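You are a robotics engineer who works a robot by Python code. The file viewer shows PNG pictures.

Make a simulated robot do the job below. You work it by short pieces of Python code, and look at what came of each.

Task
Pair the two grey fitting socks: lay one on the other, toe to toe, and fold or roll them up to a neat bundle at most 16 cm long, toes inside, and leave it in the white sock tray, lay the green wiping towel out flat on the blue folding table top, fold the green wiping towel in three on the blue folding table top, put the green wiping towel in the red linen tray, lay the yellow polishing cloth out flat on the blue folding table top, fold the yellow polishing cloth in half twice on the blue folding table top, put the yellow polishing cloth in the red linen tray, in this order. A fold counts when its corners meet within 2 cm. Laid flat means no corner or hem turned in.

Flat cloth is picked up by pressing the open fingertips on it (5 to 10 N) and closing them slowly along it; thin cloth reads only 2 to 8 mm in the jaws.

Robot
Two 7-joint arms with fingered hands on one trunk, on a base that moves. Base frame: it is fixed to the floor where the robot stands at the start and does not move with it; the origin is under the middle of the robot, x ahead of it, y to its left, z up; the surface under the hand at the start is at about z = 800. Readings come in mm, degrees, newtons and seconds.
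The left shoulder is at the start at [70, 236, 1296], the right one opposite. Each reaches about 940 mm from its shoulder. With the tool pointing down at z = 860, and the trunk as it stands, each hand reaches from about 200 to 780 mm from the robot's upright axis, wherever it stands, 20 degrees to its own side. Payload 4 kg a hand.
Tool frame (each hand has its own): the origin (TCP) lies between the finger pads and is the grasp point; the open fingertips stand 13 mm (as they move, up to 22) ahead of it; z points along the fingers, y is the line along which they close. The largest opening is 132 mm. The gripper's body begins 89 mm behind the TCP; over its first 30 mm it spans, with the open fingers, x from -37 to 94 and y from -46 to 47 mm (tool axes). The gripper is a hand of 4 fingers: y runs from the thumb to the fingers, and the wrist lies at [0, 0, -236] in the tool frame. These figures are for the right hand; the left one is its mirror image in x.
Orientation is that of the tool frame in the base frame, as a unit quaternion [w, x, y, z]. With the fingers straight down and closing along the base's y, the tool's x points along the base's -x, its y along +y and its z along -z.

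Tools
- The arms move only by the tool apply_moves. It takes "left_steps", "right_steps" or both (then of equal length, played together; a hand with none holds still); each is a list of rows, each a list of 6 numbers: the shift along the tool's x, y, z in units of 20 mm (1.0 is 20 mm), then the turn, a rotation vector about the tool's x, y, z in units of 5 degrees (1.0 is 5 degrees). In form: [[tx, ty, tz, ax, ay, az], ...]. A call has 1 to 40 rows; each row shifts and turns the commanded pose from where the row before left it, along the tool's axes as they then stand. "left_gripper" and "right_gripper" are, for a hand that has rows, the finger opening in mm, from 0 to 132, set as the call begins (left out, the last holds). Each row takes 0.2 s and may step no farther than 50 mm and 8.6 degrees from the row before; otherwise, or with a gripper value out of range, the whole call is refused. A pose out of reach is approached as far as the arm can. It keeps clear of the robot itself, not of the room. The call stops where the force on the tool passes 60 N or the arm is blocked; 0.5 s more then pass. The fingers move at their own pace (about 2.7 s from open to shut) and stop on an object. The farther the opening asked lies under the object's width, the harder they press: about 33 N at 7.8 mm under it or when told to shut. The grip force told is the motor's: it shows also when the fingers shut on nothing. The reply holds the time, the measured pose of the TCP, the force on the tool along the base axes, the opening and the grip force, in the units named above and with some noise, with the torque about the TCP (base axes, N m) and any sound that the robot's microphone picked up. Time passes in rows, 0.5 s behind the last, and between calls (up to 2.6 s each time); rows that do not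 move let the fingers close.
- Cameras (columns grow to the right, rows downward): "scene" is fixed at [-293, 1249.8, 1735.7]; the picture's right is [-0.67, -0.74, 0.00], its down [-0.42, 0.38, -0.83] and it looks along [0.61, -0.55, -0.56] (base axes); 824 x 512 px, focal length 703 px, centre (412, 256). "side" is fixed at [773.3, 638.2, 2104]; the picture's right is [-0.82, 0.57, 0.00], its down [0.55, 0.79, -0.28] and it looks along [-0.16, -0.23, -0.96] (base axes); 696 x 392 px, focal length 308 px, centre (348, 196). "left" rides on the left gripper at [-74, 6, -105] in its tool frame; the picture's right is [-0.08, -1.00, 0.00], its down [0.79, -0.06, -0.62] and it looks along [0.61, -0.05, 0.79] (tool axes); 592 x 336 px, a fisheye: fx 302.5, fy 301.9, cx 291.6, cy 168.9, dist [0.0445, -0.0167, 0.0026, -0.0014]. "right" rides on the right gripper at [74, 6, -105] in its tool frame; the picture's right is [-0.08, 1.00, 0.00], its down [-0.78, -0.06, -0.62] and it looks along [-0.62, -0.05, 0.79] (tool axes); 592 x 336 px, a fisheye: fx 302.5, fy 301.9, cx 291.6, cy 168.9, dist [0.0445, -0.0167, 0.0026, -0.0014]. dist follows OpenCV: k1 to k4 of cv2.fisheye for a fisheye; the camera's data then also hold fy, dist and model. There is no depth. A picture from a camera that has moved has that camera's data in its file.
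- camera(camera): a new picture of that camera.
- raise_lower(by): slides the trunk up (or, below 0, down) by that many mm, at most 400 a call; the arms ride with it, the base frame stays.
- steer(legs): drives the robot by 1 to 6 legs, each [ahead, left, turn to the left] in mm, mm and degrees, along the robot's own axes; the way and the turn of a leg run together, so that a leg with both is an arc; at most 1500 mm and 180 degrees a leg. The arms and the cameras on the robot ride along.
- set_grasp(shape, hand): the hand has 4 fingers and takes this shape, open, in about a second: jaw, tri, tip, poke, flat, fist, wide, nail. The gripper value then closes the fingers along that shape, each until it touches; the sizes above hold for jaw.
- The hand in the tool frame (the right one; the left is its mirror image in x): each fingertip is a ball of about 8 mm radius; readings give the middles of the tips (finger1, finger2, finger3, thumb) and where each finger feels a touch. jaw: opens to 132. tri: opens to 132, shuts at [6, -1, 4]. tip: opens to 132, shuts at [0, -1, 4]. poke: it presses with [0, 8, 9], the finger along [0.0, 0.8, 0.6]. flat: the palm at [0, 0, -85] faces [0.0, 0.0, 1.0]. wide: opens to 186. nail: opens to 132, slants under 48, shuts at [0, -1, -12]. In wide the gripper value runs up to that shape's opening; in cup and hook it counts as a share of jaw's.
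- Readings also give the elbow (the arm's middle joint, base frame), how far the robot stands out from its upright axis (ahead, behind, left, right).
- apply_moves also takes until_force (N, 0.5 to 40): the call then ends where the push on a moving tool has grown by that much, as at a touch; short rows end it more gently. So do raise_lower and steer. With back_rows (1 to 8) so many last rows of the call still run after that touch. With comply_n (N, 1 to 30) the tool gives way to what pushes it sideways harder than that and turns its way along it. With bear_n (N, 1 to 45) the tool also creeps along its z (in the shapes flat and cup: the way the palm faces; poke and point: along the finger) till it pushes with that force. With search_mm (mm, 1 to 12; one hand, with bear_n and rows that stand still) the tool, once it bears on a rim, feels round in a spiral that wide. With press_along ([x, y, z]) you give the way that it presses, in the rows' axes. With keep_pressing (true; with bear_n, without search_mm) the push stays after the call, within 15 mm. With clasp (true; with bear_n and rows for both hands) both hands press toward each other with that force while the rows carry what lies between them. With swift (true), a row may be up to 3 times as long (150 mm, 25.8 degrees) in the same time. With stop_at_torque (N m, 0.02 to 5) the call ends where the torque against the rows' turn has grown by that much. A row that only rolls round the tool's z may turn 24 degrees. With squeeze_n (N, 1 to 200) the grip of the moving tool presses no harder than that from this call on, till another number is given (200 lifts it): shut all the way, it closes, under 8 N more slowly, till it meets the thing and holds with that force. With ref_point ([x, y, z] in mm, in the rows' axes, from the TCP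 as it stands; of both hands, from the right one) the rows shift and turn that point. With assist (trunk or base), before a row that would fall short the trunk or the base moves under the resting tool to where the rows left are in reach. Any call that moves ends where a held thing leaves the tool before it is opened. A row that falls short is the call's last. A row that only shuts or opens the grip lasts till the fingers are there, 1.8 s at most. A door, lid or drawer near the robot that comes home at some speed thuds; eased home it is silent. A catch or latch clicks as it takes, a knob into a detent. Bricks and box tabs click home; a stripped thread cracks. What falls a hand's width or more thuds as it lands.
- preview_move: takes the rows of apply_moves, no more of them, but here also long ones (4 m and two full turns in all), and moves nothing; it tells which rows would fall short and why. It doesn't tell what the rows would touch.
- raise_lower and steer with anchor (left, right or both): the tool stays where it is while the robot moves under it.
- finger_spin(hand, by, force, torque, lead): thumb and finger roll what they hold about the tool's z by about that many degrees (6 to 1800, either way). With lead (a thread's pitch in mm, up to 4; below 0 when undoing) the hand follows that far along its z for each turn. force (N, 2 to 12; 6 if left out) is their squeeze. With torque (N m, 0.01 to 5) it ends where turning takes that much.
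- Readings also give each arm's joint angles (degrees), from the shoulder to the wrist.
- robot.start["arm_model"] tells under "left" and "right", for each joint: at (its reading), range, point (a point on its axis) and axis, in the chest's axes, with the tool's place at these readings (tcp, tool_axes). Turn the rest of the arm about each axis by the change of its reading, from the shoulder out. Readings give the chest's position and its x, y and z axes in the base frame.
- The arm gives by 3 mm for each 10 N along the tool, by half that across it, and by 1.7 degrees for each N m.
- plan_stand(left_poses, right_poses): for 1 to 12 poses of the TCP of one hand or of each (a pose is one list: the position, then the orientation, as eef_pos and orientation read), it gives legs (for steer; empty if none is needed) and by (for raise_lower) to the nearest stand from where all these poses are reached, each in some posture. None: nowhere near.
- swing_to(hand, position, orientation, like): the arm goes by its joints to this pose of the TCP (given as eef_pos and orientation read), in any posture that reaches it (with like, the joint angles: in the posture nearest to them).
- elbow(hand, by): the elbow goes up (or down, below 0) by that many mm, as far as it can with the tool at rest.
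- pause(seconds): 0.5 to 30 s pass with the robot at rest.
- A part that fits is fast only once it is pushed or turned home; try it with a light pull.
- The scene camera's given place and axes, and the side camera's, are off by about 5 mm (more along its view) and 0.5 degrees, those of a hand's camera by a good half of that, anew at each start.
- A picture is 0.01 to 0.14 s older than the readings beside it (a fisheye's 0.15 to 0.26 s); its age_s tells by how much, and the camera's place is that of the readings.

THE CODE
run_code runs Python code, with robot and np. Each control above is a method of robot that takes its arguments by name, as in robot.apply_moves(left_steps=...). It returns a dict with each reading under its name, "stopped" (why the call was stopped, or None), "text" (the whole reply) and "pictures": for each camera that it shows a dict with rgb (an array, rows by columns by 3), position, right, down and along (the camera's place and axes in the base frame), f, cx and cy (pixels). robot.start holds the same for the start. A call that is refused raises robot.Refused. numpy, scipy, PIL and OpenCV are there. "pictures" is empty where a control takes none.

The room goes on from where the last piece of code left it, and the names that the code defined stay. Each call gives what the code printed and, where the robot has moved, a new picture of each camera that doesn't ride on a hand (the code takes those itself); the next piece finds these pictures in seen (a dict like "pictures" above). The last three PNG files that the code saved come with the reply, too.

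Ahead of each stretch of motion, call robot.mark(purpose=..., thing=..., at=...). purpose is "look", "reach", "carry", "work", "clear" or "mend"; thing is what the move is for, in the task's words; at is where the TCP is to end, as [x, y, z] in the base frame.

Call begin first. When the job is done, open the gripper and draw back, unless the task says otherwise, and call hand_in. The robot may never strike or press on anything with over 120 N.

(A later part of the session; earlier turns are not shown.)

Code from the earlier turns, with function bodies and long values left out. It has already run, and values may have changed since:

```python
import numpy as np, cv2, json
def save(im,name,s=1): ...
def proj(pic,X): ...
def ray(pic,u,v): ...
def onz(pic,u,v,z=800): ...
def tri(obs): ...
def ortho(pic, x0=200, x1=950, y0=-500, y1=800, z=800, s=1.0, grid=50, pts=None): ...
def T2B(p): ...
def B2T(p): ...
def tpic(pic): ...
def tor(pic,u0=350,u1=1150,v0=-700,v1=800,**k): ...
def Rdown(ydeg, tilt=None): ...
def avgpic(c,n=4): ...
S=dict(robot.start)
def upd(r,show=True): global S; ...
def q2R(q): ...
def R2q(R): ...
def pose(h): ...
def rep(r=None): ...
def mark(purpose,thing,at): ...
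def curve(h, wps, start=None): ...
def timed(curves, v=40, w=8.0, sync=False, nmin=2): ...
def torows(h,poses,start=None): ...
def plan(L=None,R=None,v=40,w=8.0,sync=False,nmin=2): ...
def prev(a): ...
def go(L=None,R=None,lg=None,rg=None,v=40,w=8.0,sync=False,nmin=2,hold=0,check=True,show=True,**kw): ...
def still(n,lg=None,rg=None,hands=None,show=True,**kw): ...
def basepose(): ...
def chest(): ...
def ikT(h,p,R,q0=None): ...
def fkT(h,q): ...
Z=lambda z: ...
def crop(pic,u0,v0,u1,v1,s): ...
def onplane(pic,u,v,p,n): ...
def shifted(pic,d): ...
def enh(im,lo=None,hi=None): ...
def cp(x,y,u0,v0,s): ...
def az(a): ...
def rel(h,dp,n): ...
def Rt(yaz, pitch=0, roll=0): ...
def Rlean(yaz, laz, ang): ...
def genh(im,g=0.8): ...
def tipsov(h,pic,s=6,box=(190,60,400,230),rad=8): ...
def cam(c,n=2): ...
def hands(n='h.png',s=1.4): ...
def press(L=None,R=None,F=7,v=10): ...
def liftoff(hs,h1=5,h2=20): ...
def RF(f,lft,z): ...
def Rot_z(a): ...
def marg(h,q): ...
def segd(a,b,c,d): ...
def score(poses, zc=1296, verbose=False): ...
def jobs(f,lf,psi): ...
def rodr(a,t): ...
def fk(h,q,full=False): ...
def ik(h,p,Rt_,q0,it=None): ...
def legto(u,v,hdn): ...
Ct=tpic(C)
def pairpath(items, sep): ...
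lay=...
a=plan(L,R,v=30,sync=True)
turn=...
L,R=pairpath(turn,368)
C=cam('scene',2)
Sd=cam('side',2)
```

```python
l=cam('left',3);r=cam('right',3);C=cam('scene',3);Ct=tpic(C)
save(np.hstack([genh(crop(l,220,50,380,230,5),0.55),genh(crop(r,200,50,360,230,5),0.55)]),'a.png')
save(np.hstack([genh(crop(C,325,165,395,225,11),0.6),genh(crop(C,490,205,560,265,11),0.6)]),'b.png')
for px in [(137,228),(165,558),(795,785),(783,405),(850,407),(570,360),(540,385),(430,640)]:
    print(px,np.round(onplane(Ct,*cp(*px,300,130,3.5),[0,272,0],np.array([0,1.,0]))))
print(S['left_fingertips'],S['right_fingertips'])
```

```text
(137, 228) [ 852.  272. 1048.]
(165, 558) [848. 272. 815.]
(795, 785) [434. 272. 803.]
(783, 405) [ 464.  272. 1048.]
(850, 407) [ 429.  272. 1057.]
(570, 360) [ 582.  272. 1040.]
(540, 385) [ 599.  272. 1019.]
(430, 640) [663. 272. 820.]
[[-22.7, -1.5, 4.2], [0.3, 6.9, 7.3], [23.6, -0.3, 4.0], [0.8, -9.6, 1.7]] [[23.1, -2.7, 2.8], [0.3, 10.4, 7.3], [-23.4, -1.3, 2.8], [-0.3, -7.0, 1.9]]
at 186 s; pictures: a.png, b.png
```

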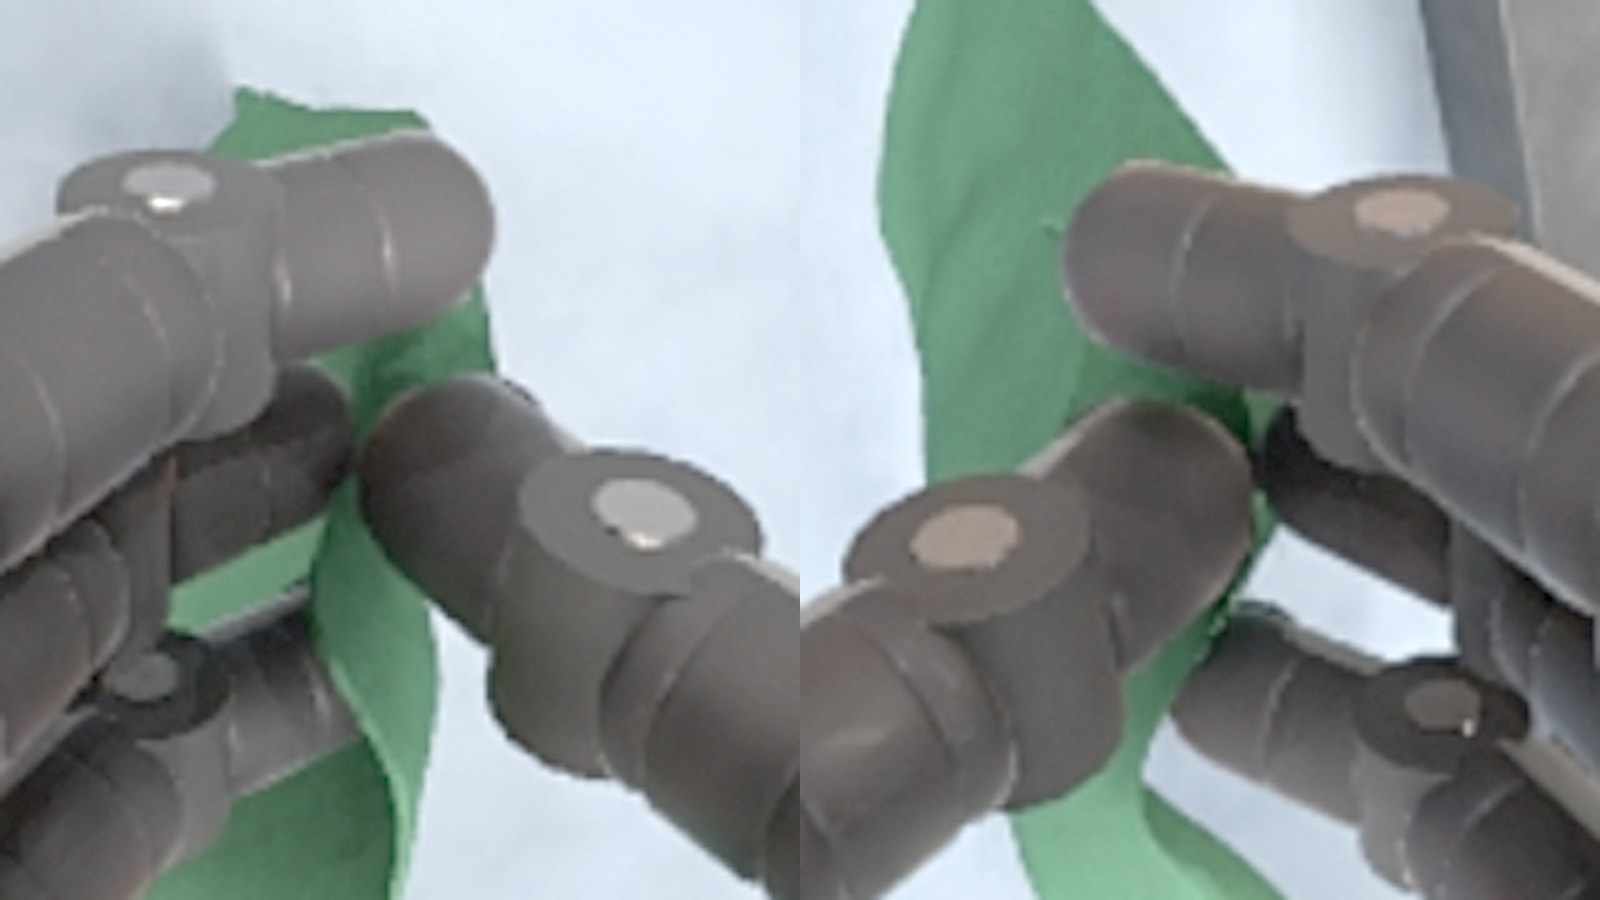

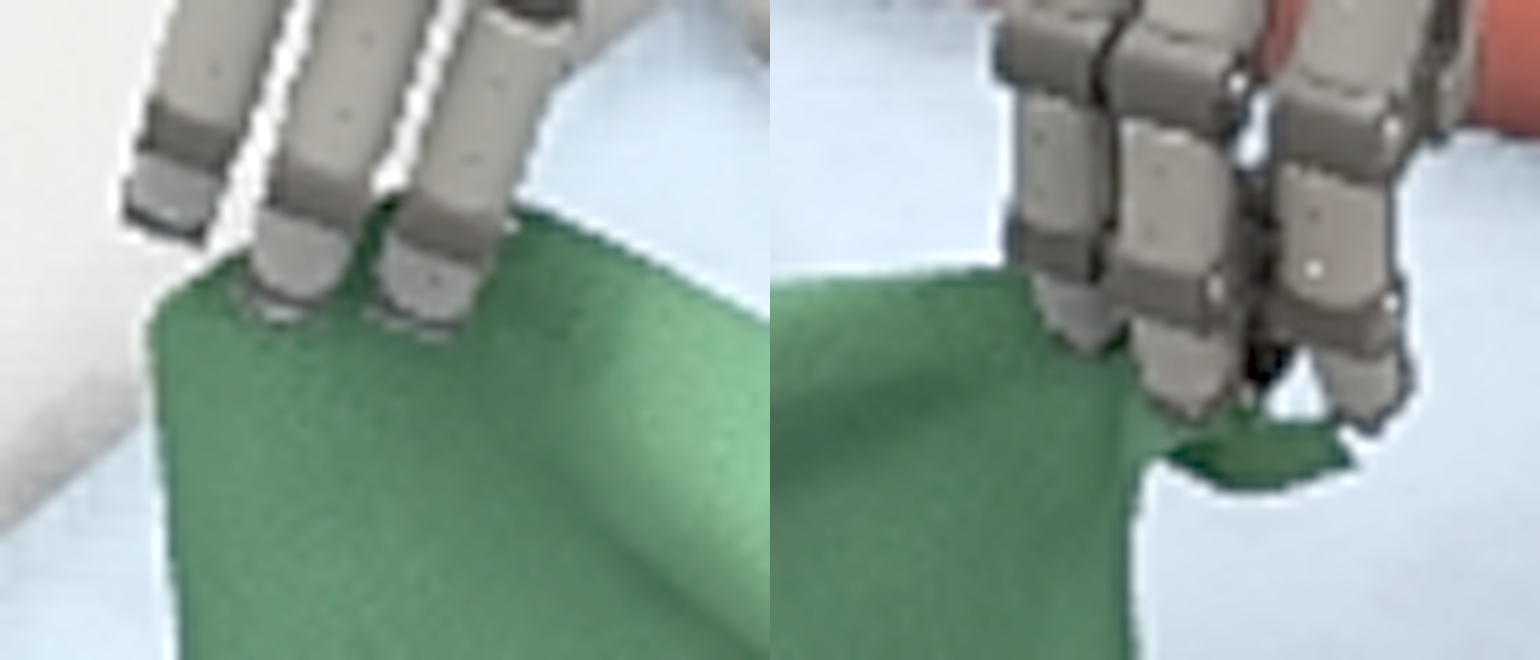

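```python
lay=[(636,232,1046,0,Rlean(114,0,19),Rlean(82,90,22)),(636,140,948,0,Rlean(120,0,13),Rlean(82,90,13)),(636,60,872,0,Rlean(126,0,6),Rlean(82,90,4)),(636,8,840,0,Rlean(128,0,3),Rdown(82))]
L,R=pairpath(lay,366)
mark('work','green wiping towel (lay it out flat)',L[-1][0])
go(L=L,R=R,v=22,sync=True)
C=cam('scene',2);Sd=cam('side',2)
k=dict(u0=380,u1=920,v0=-100,v1=340,s=1.8,z=802)
save(np.hstack([genh(tor(C,**k)),genh(tor(Sd,**k))]),'a.png')
l,r=hands()
```

```text
t 190.3 stopped: None
   > left joints allow a turn about the tool's z of: [110.0, -320.0]
   > right joints allow a turn about the tool's z of: [40.0, -230.0]
   > stops so far: 1, the hardest at 92 N
  left [819.3   6.3 839.2] yaz 127.8 z [ 0.05 -0.   -1.  ] F [-0.4 -0.2 -0.2] open 0.1 grip 6.5 q [87, -13, -124, 47, -61, 17, -77]
  right [453.2   9.6 838.6] yaz 82.1 z [ 0.01  0.   -1.  ] F [ 0.6 -0.3 -0.1] open 0.0 grip 12.2 q [100, -4, -132, 132, -50, -19, 134]
at 191 s; pictures: scene, side, a.png, h.png
```

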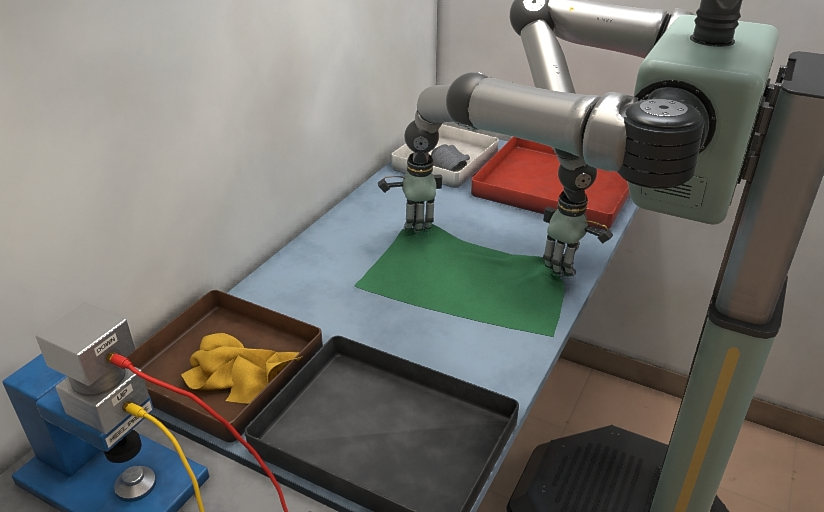

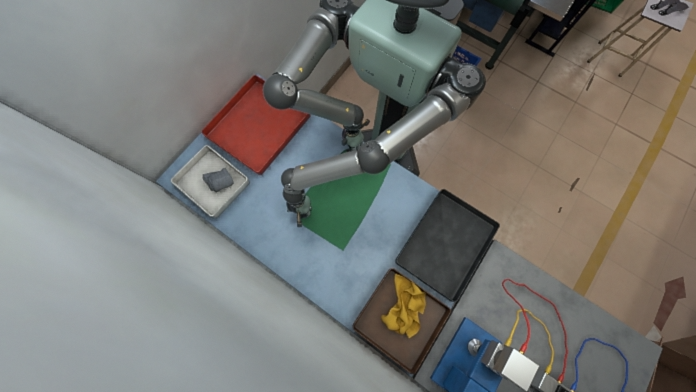

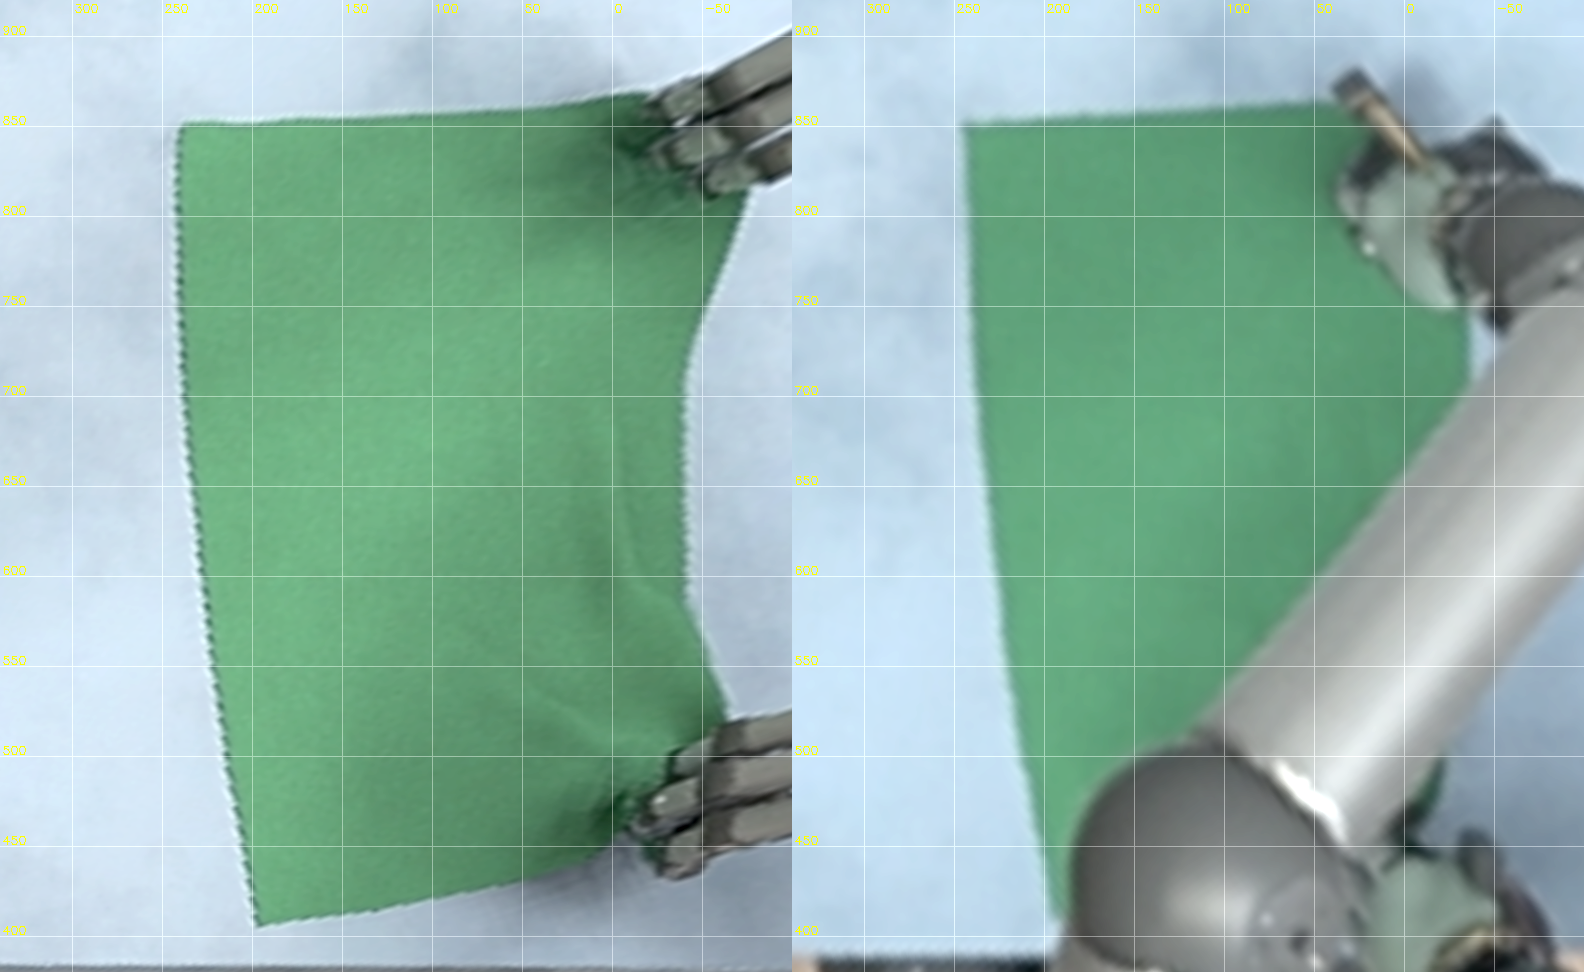

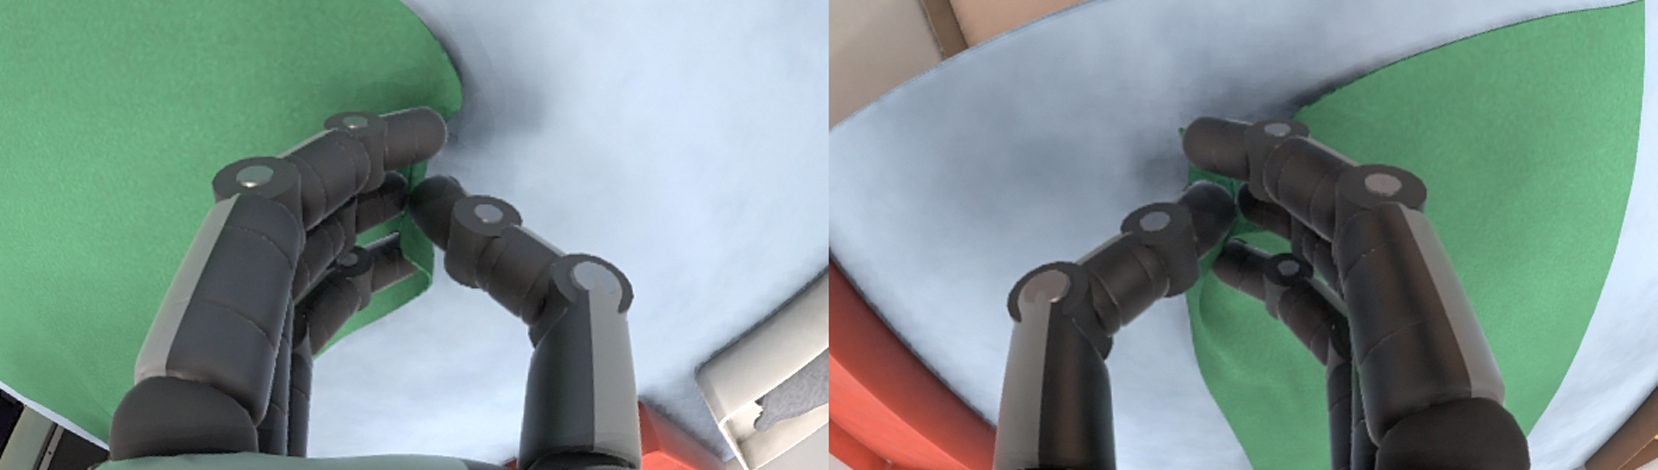

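```python
mark('work','green wiping towel (lay the corners out)',[812,14,878])
go(L=[([812,14,878],Rlean(128,-50,38))],R=[([445,2,836],Rlean(82,255,25))],v=10,w=5)
C=cam('scene',2);Sd=cam('side',2)
save(np.hstack([genh(crop(C,370,190,470,270,8),0.7),genh(crop(C,510,225,610,305,8),0.7)]),'a.png')
save(genh(crop(Sd,270,110,400,260,7),0.7),'b.png')
l,r=hands()
```

```text
t 194.1 stopped: None
   > left joints allow a turn about the tool's z of: [110.0, -330.0]
   > right joints allow a turn about the tool's z of: [40.0, -120.0]
   > stops so far: 1, the hardest at 92 N
  left [813.9  17.7 877. ] yaz 127.6 z [ 0.39 -0.47 -0.79] F [ 0.4 -0.7  0. ] open 0.1 grip 6.6 q [86, 23, -116, 94, -26, -16, -79]
  right [446.3   0.9 834.7] yaz 82.6 z [-0.11 -0.41 -0.9 ] F [ 0.6 -0.   0.5] open 0.0 grip 12.3 q [93, -16, -126, 114, -70, 8, 134]
at 195 s; pictures: scene, side, a.png, b.png, h.png
```

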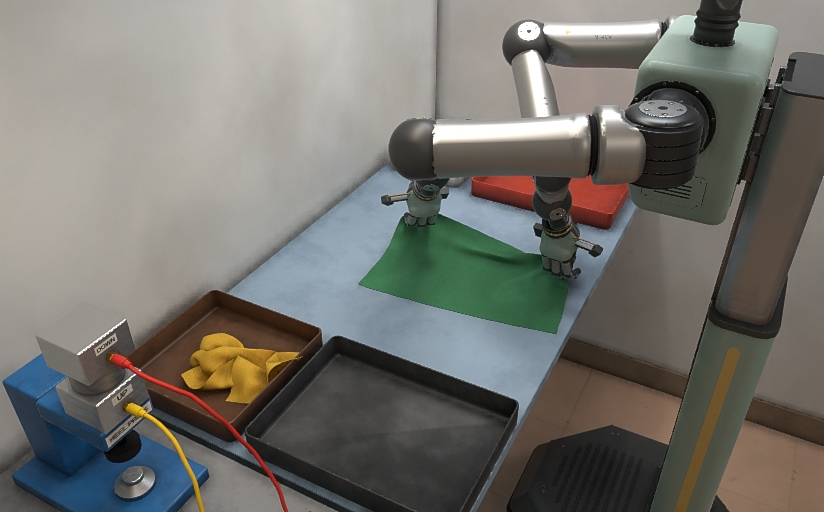

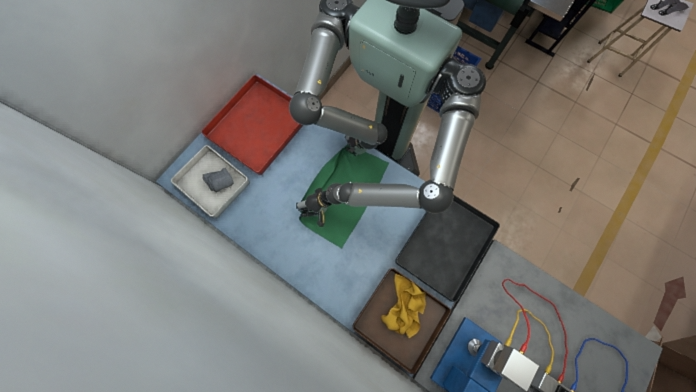

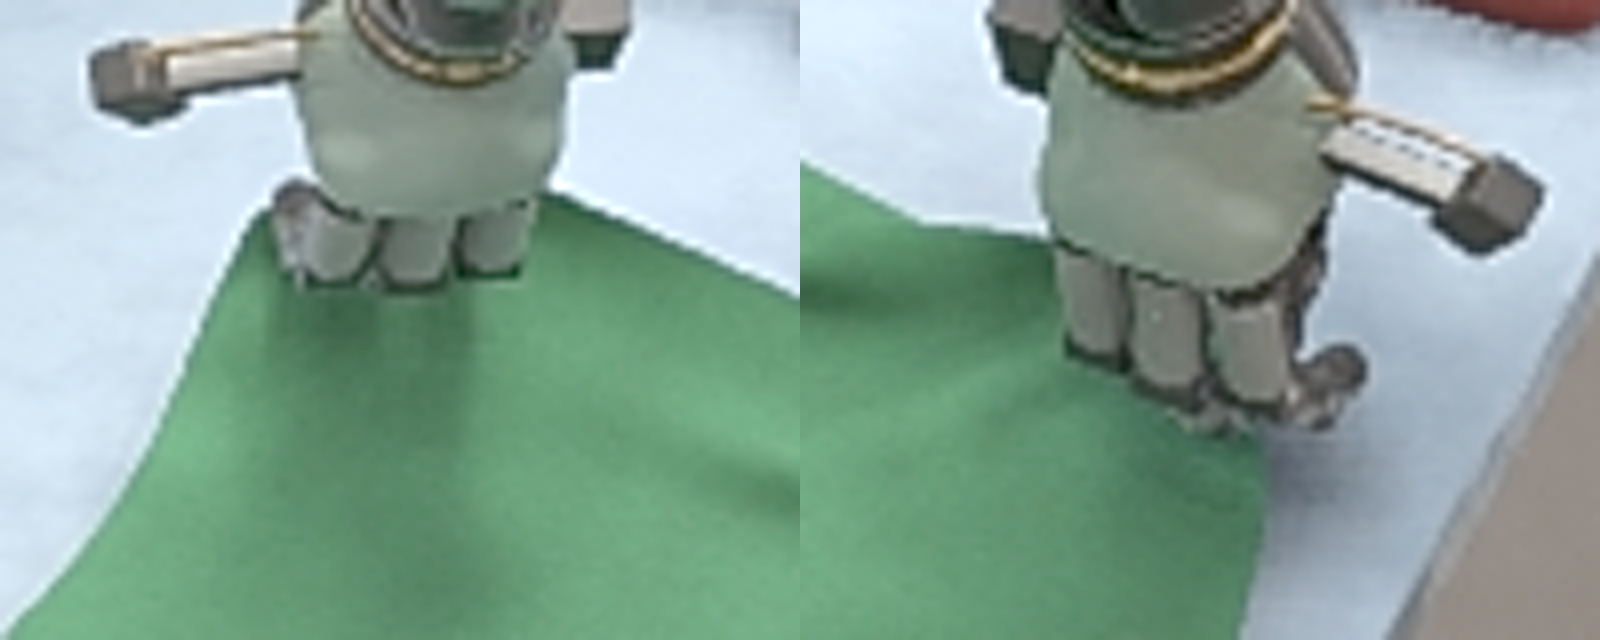

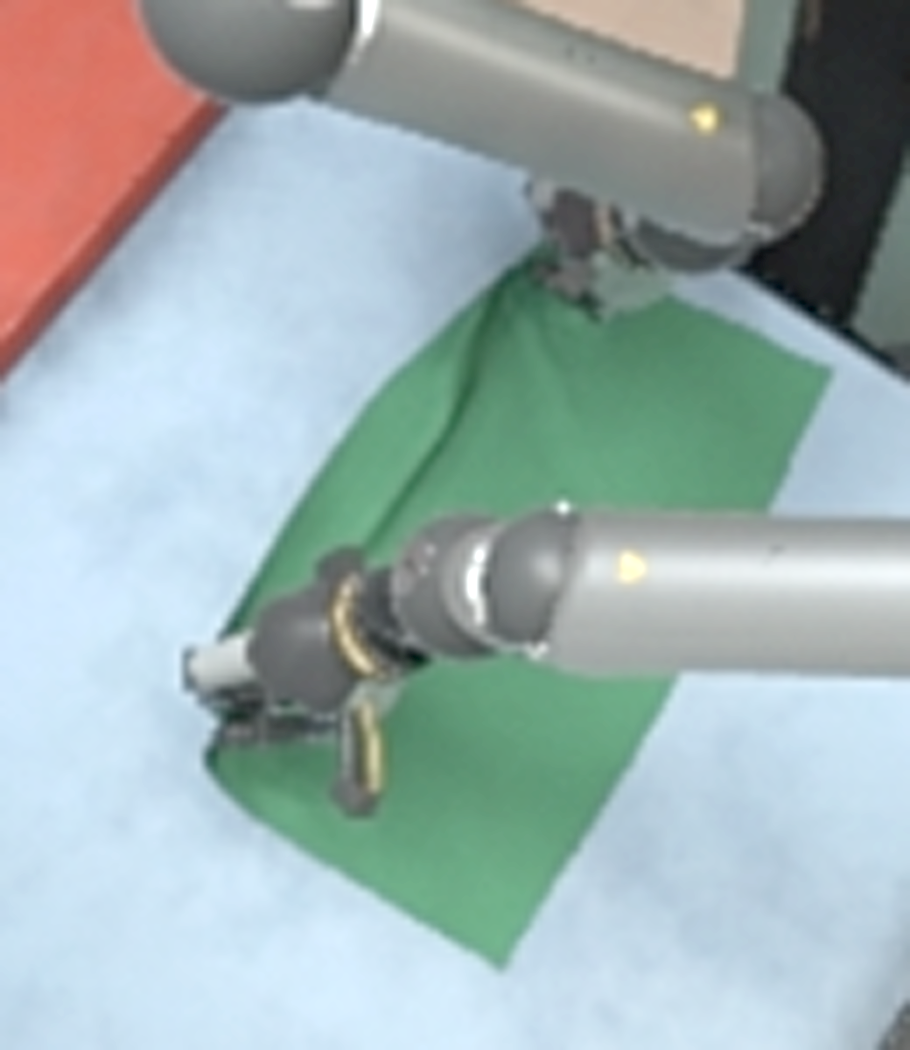

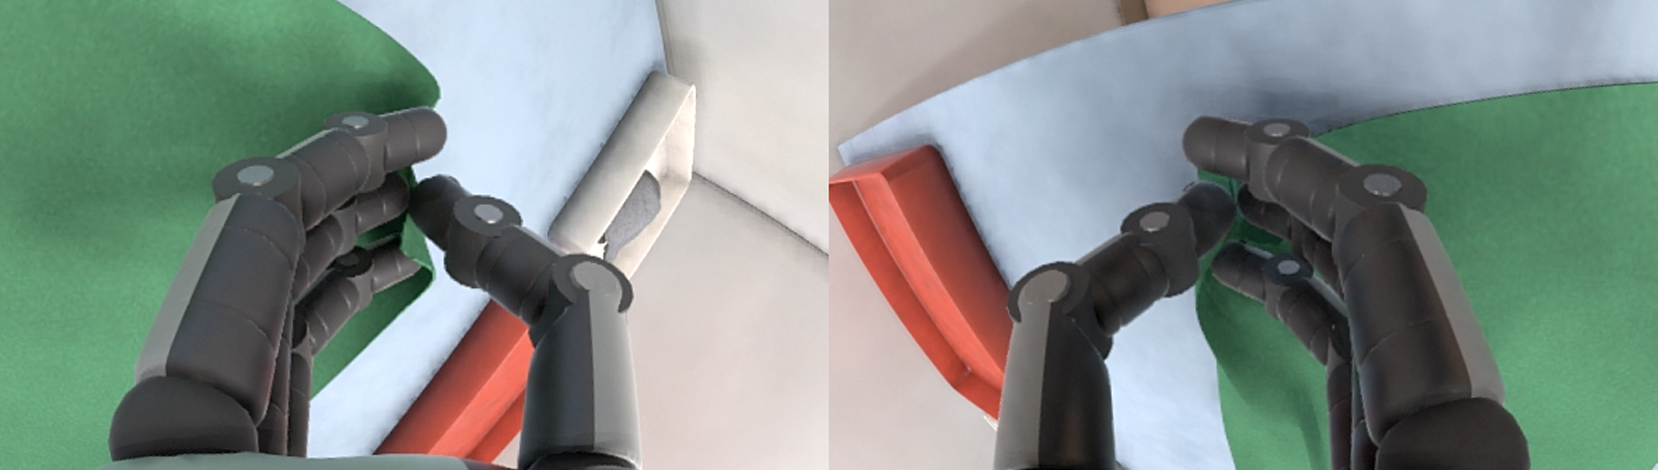

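```python
rep()
sd=cam('side',4); sc=cam('scene',4)
```

```text
left [813.9  17.7 877. ] yaz 127.6 z [ 0.39 -0.47 -0.79] F [ 0.4 -0.7  0. ] open 0.1 grip 6.6 q [86, 23, -116, 94, -26, -16, -79]
  right [446.3   0.9 834.7] yaz 82.6 z [-0.11 -0.41 -0.9 ] F [ 0.6 -0.   0.5] open 0.0 grip 12.3 q [93, -16, -126, 114, -70, 8, 134]
at 195 s; pictures: none, as the robot has not moved
```

```python
save(genh(tor(sd,350,1100,-300,500,s=1.2),0.8),'a.png')
save(crop(sc,250,80,700,380,2.4),'b.png')
l,r=hands()
```

```text
at 195 s; pictures: a.png, b.png, h.png
```

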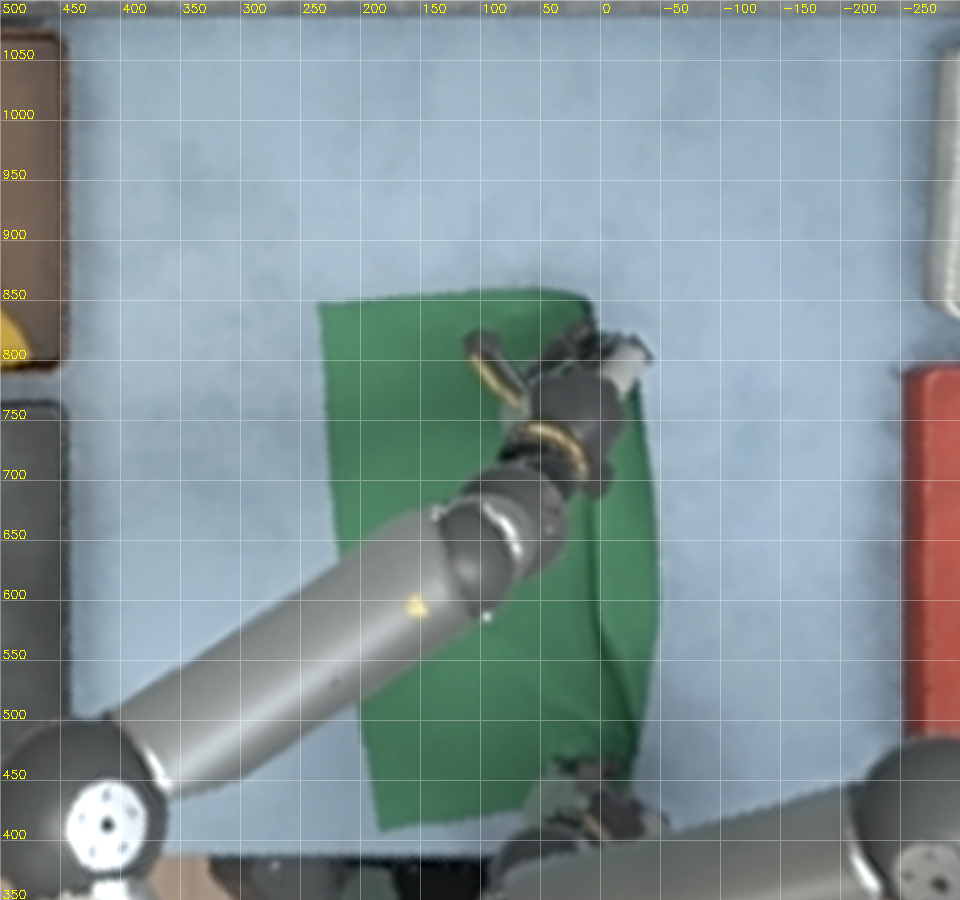

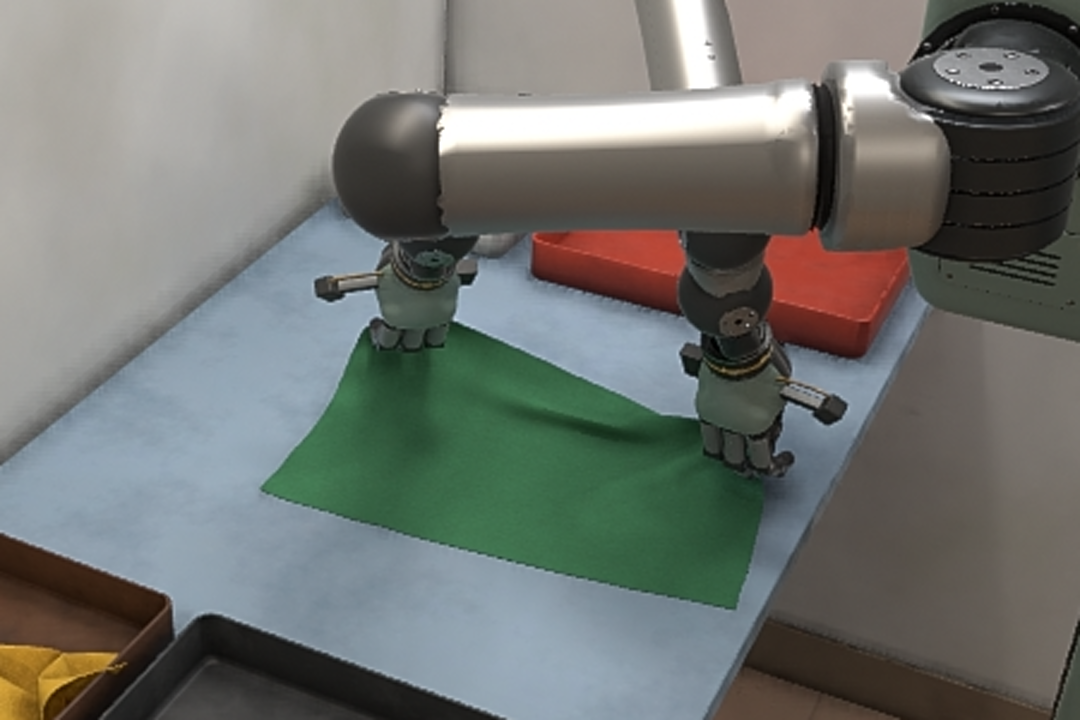

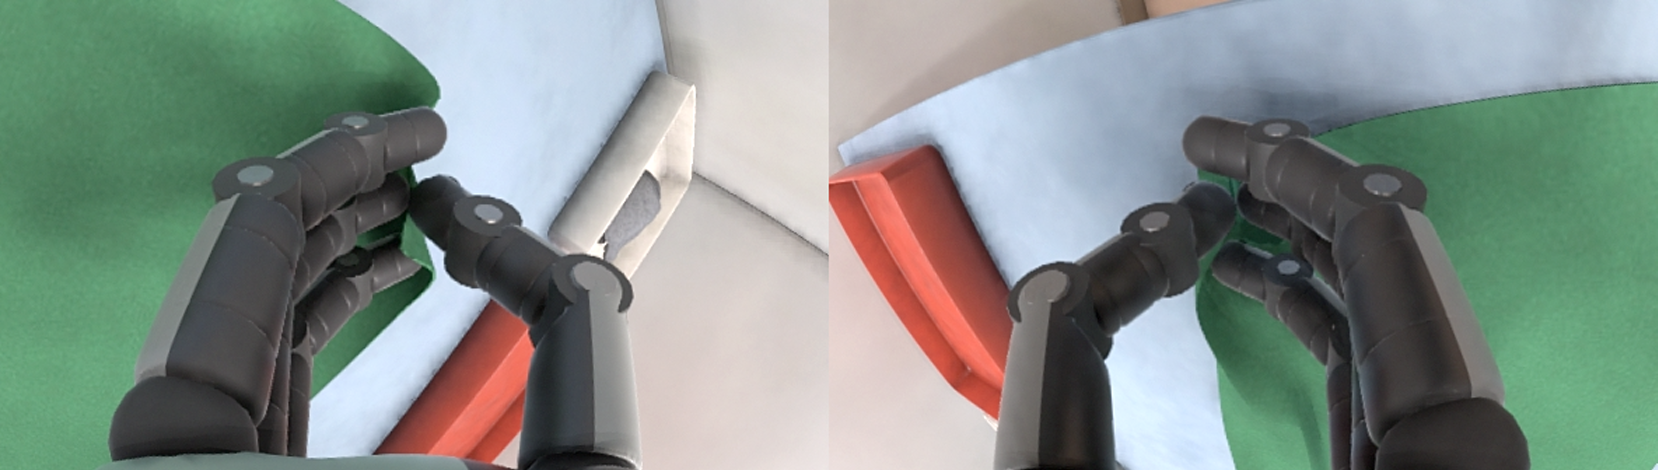

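```python
mark('clear','green wiping towel',(446,20,920))
go(R=[((446,6,835),Rlean(82,262,32))],v=10,w=4,show=False)
still(7,rg=38,show=False)
l,r=hands('h0.png')
go(R=[((446,14,860),Rlean(84,262,28)),((440,10,930),Rlean(90,262,8))],v=25)
l,r=hands()
sc=cam('scene',4);save(crop(sc,250,80,700,380,2.4),'b.png')
```

```text
t 199.4 stopped: None
   > right joints allow a turn about the tool's z of: [30.0, -310.0]
   > stops so far: 1, the hardest at 92 N
  left [814.   17.1 877. ] yaz 127.4 z [ 0.39 -0.47 -0.79] F [-0.6 -0.1  0.5] open 0.1 grip 7.1 q [86, 23, -116, 93, -26, -16, -79]
  right [439.4   8.2 930.2] yaz 89.9 z [-0.01 -0.14 -0.99] F [-0.6  0.   0.5] open 38.7 grip 0.1 q [104, -3, -112, 138, -69, 0, 137]
at 199 s; pictures: scene, side, h0.png, h.png, b.png
```

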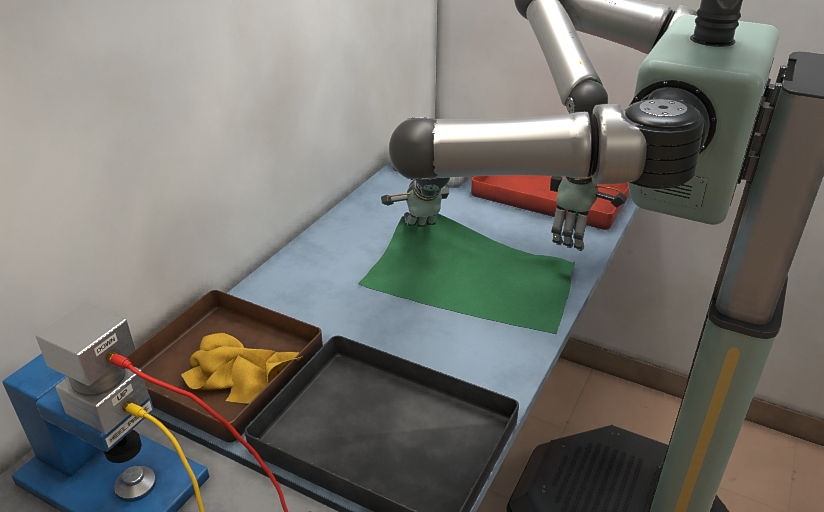

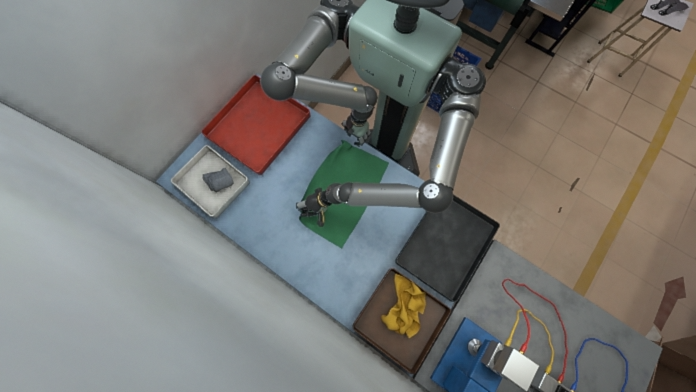

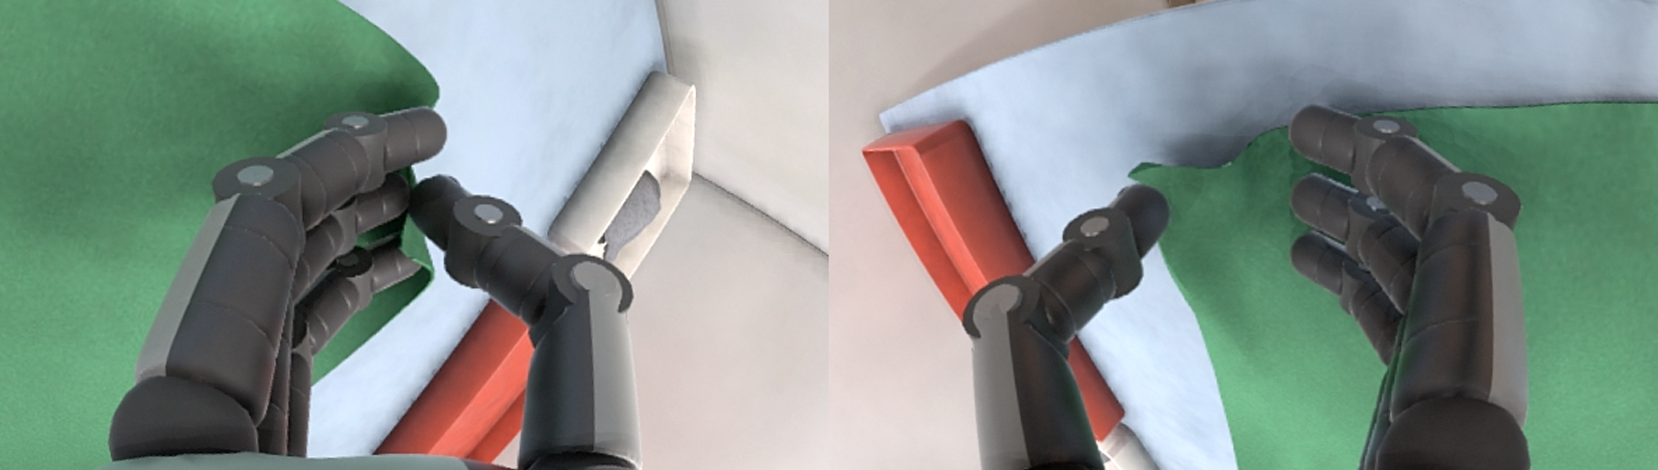

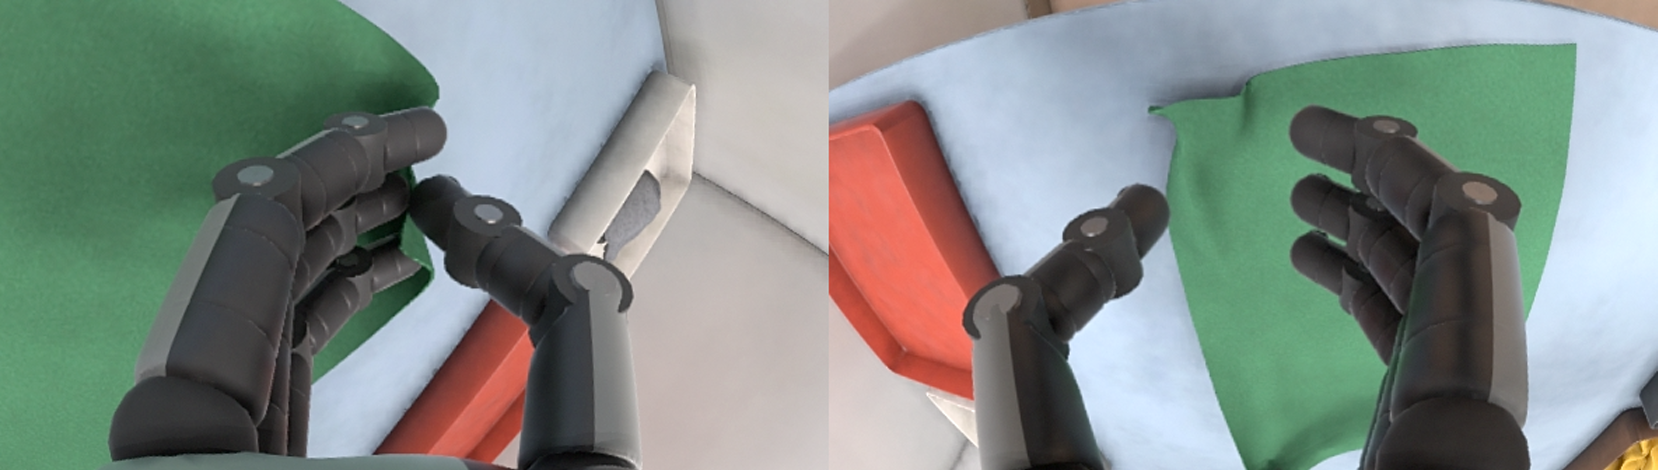

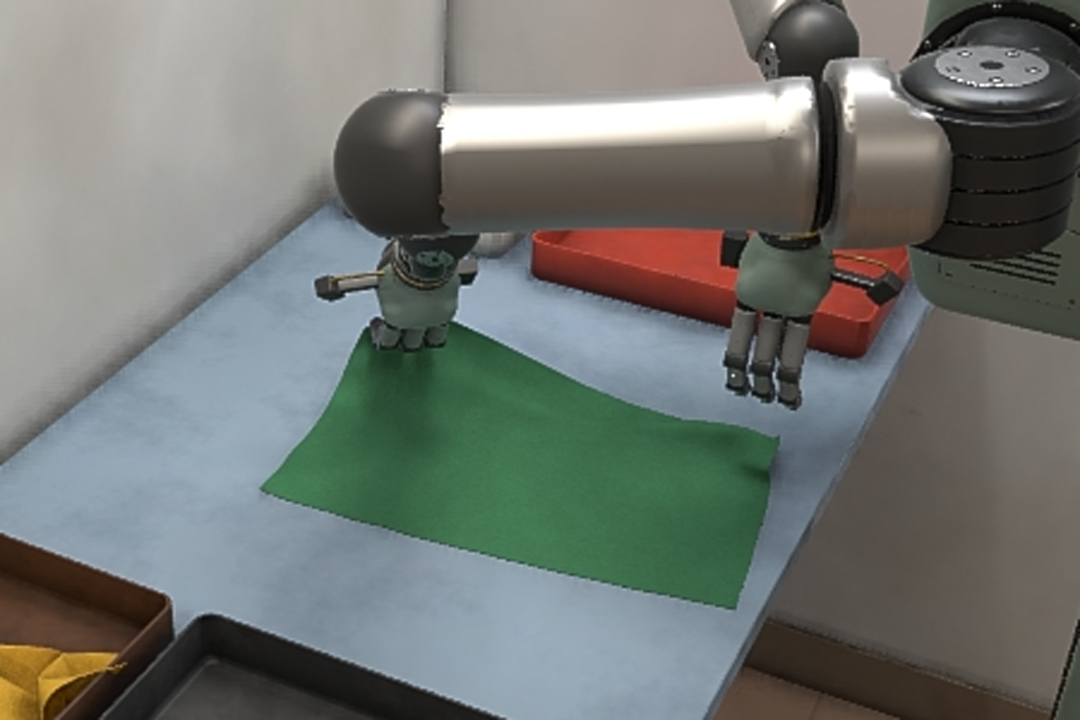

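```python
sd=cam('side',6); r=cam('right',3); l=cam('left',3)
save(genh(tor(sd,350,950,-150,300,s=1.7),0.8),'a.png')
save(genh(tor(r,380,700,-150,280,s=2.4,z=802),0.8),'b.png')
save(genh(crop(l,200,20,400,260,4),0.6),'c.png')
```

```text
at 199 s; pictures: a.png, b.png, c.png
```

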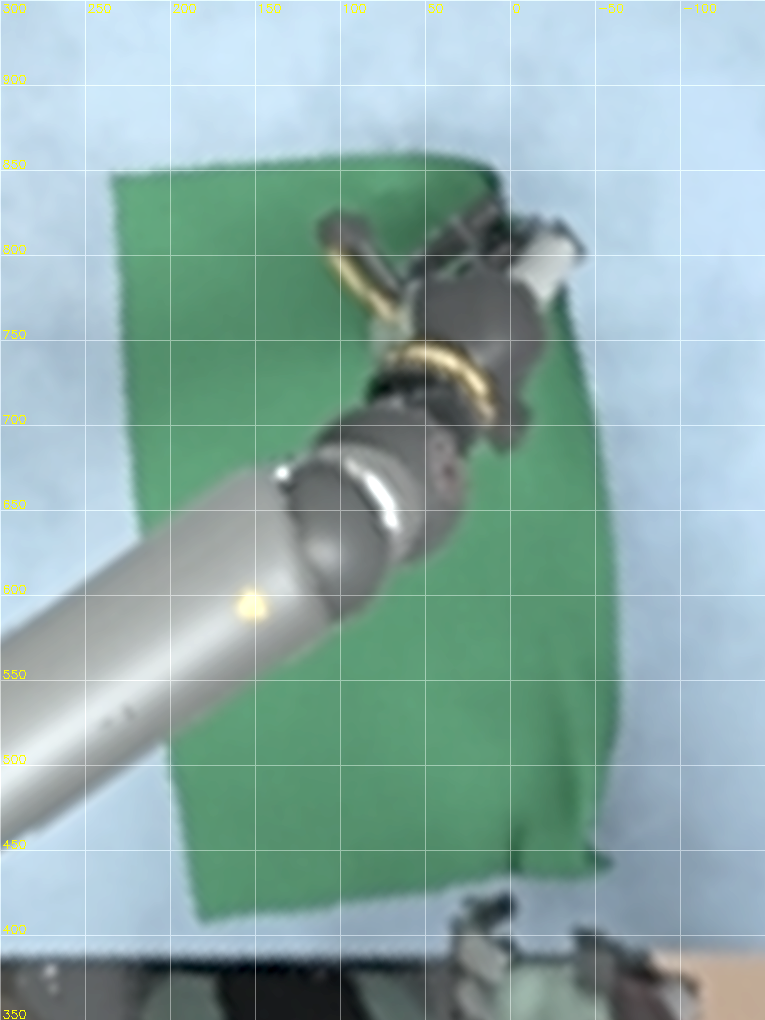

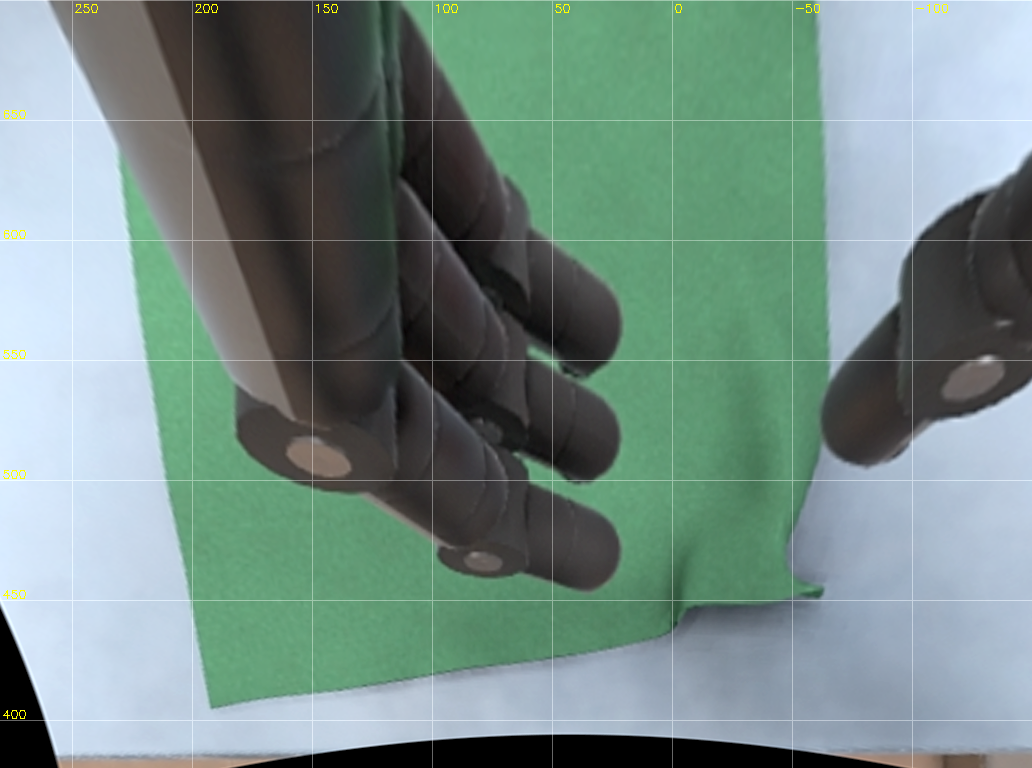

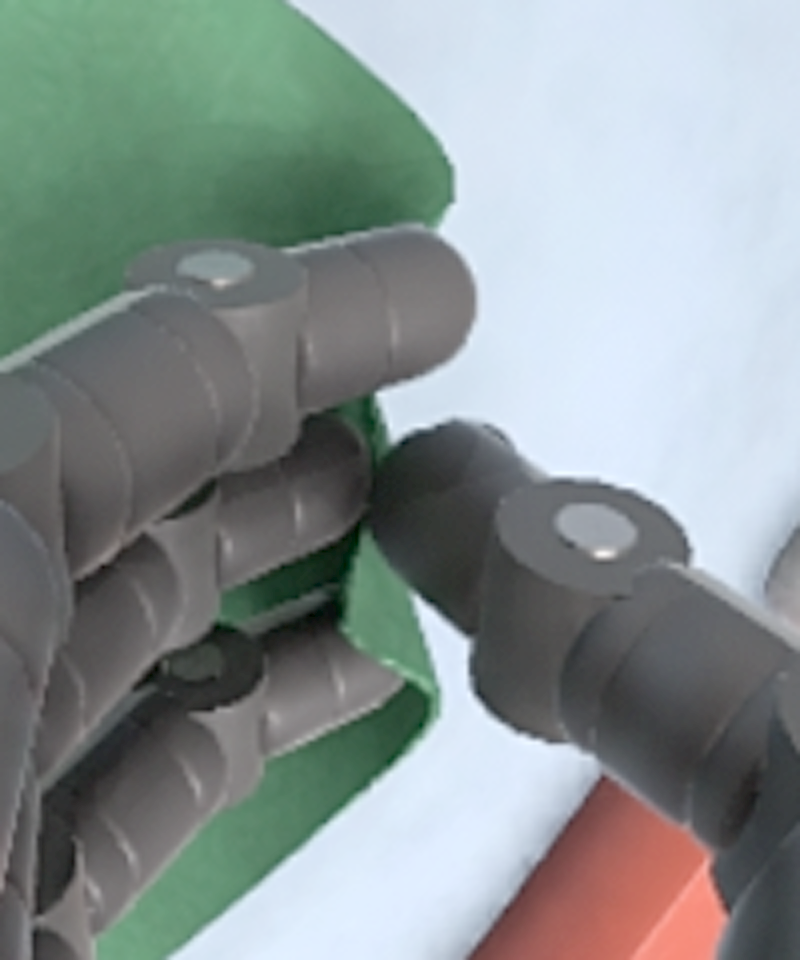

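```python
mark('carry','green wiping towel',(812,19,868))
go(L=[((812,19,868),Rlean(128,-50,66))],v=10,w=5,hold=1)
sd=cam('side',6); l=cam('left',3); sc=cam('scene',4)
save(genh(tor(sd,650,950,-150,300,s=2.2),0.8),'a.png')
save(crop(sc,330,150,520,320,5),'b.png')
save(genh(crop(l,100,0,500,336,2.5),0.6),'c.png')
```

```text
t 201.1 stopped: None
   > left joints allow a turn about the tool's z of: [80.0, -350.0]
   > stops so far: 1, the hardest at 92 N
  left [809.8  17.1 866.9] yaz 124.6 z [ 0.59 -0.7  -0.41] F [ 0.5 -0.2  0.8] open 0.1 grip 7.0 q [70, 31, -120, 94, 20, -16, -107]
  right [440.4   9.4 929.6] yaz 89.8 z [-0.02 -0.14 -0.99] F [-0.5 -0.5 -0.1] open 38.7 grip 0.1 q [104, -3, -112, 138, -69, 0, 137]
at 204 s; pictures: scene, side, a.png, b.png, c.png
```

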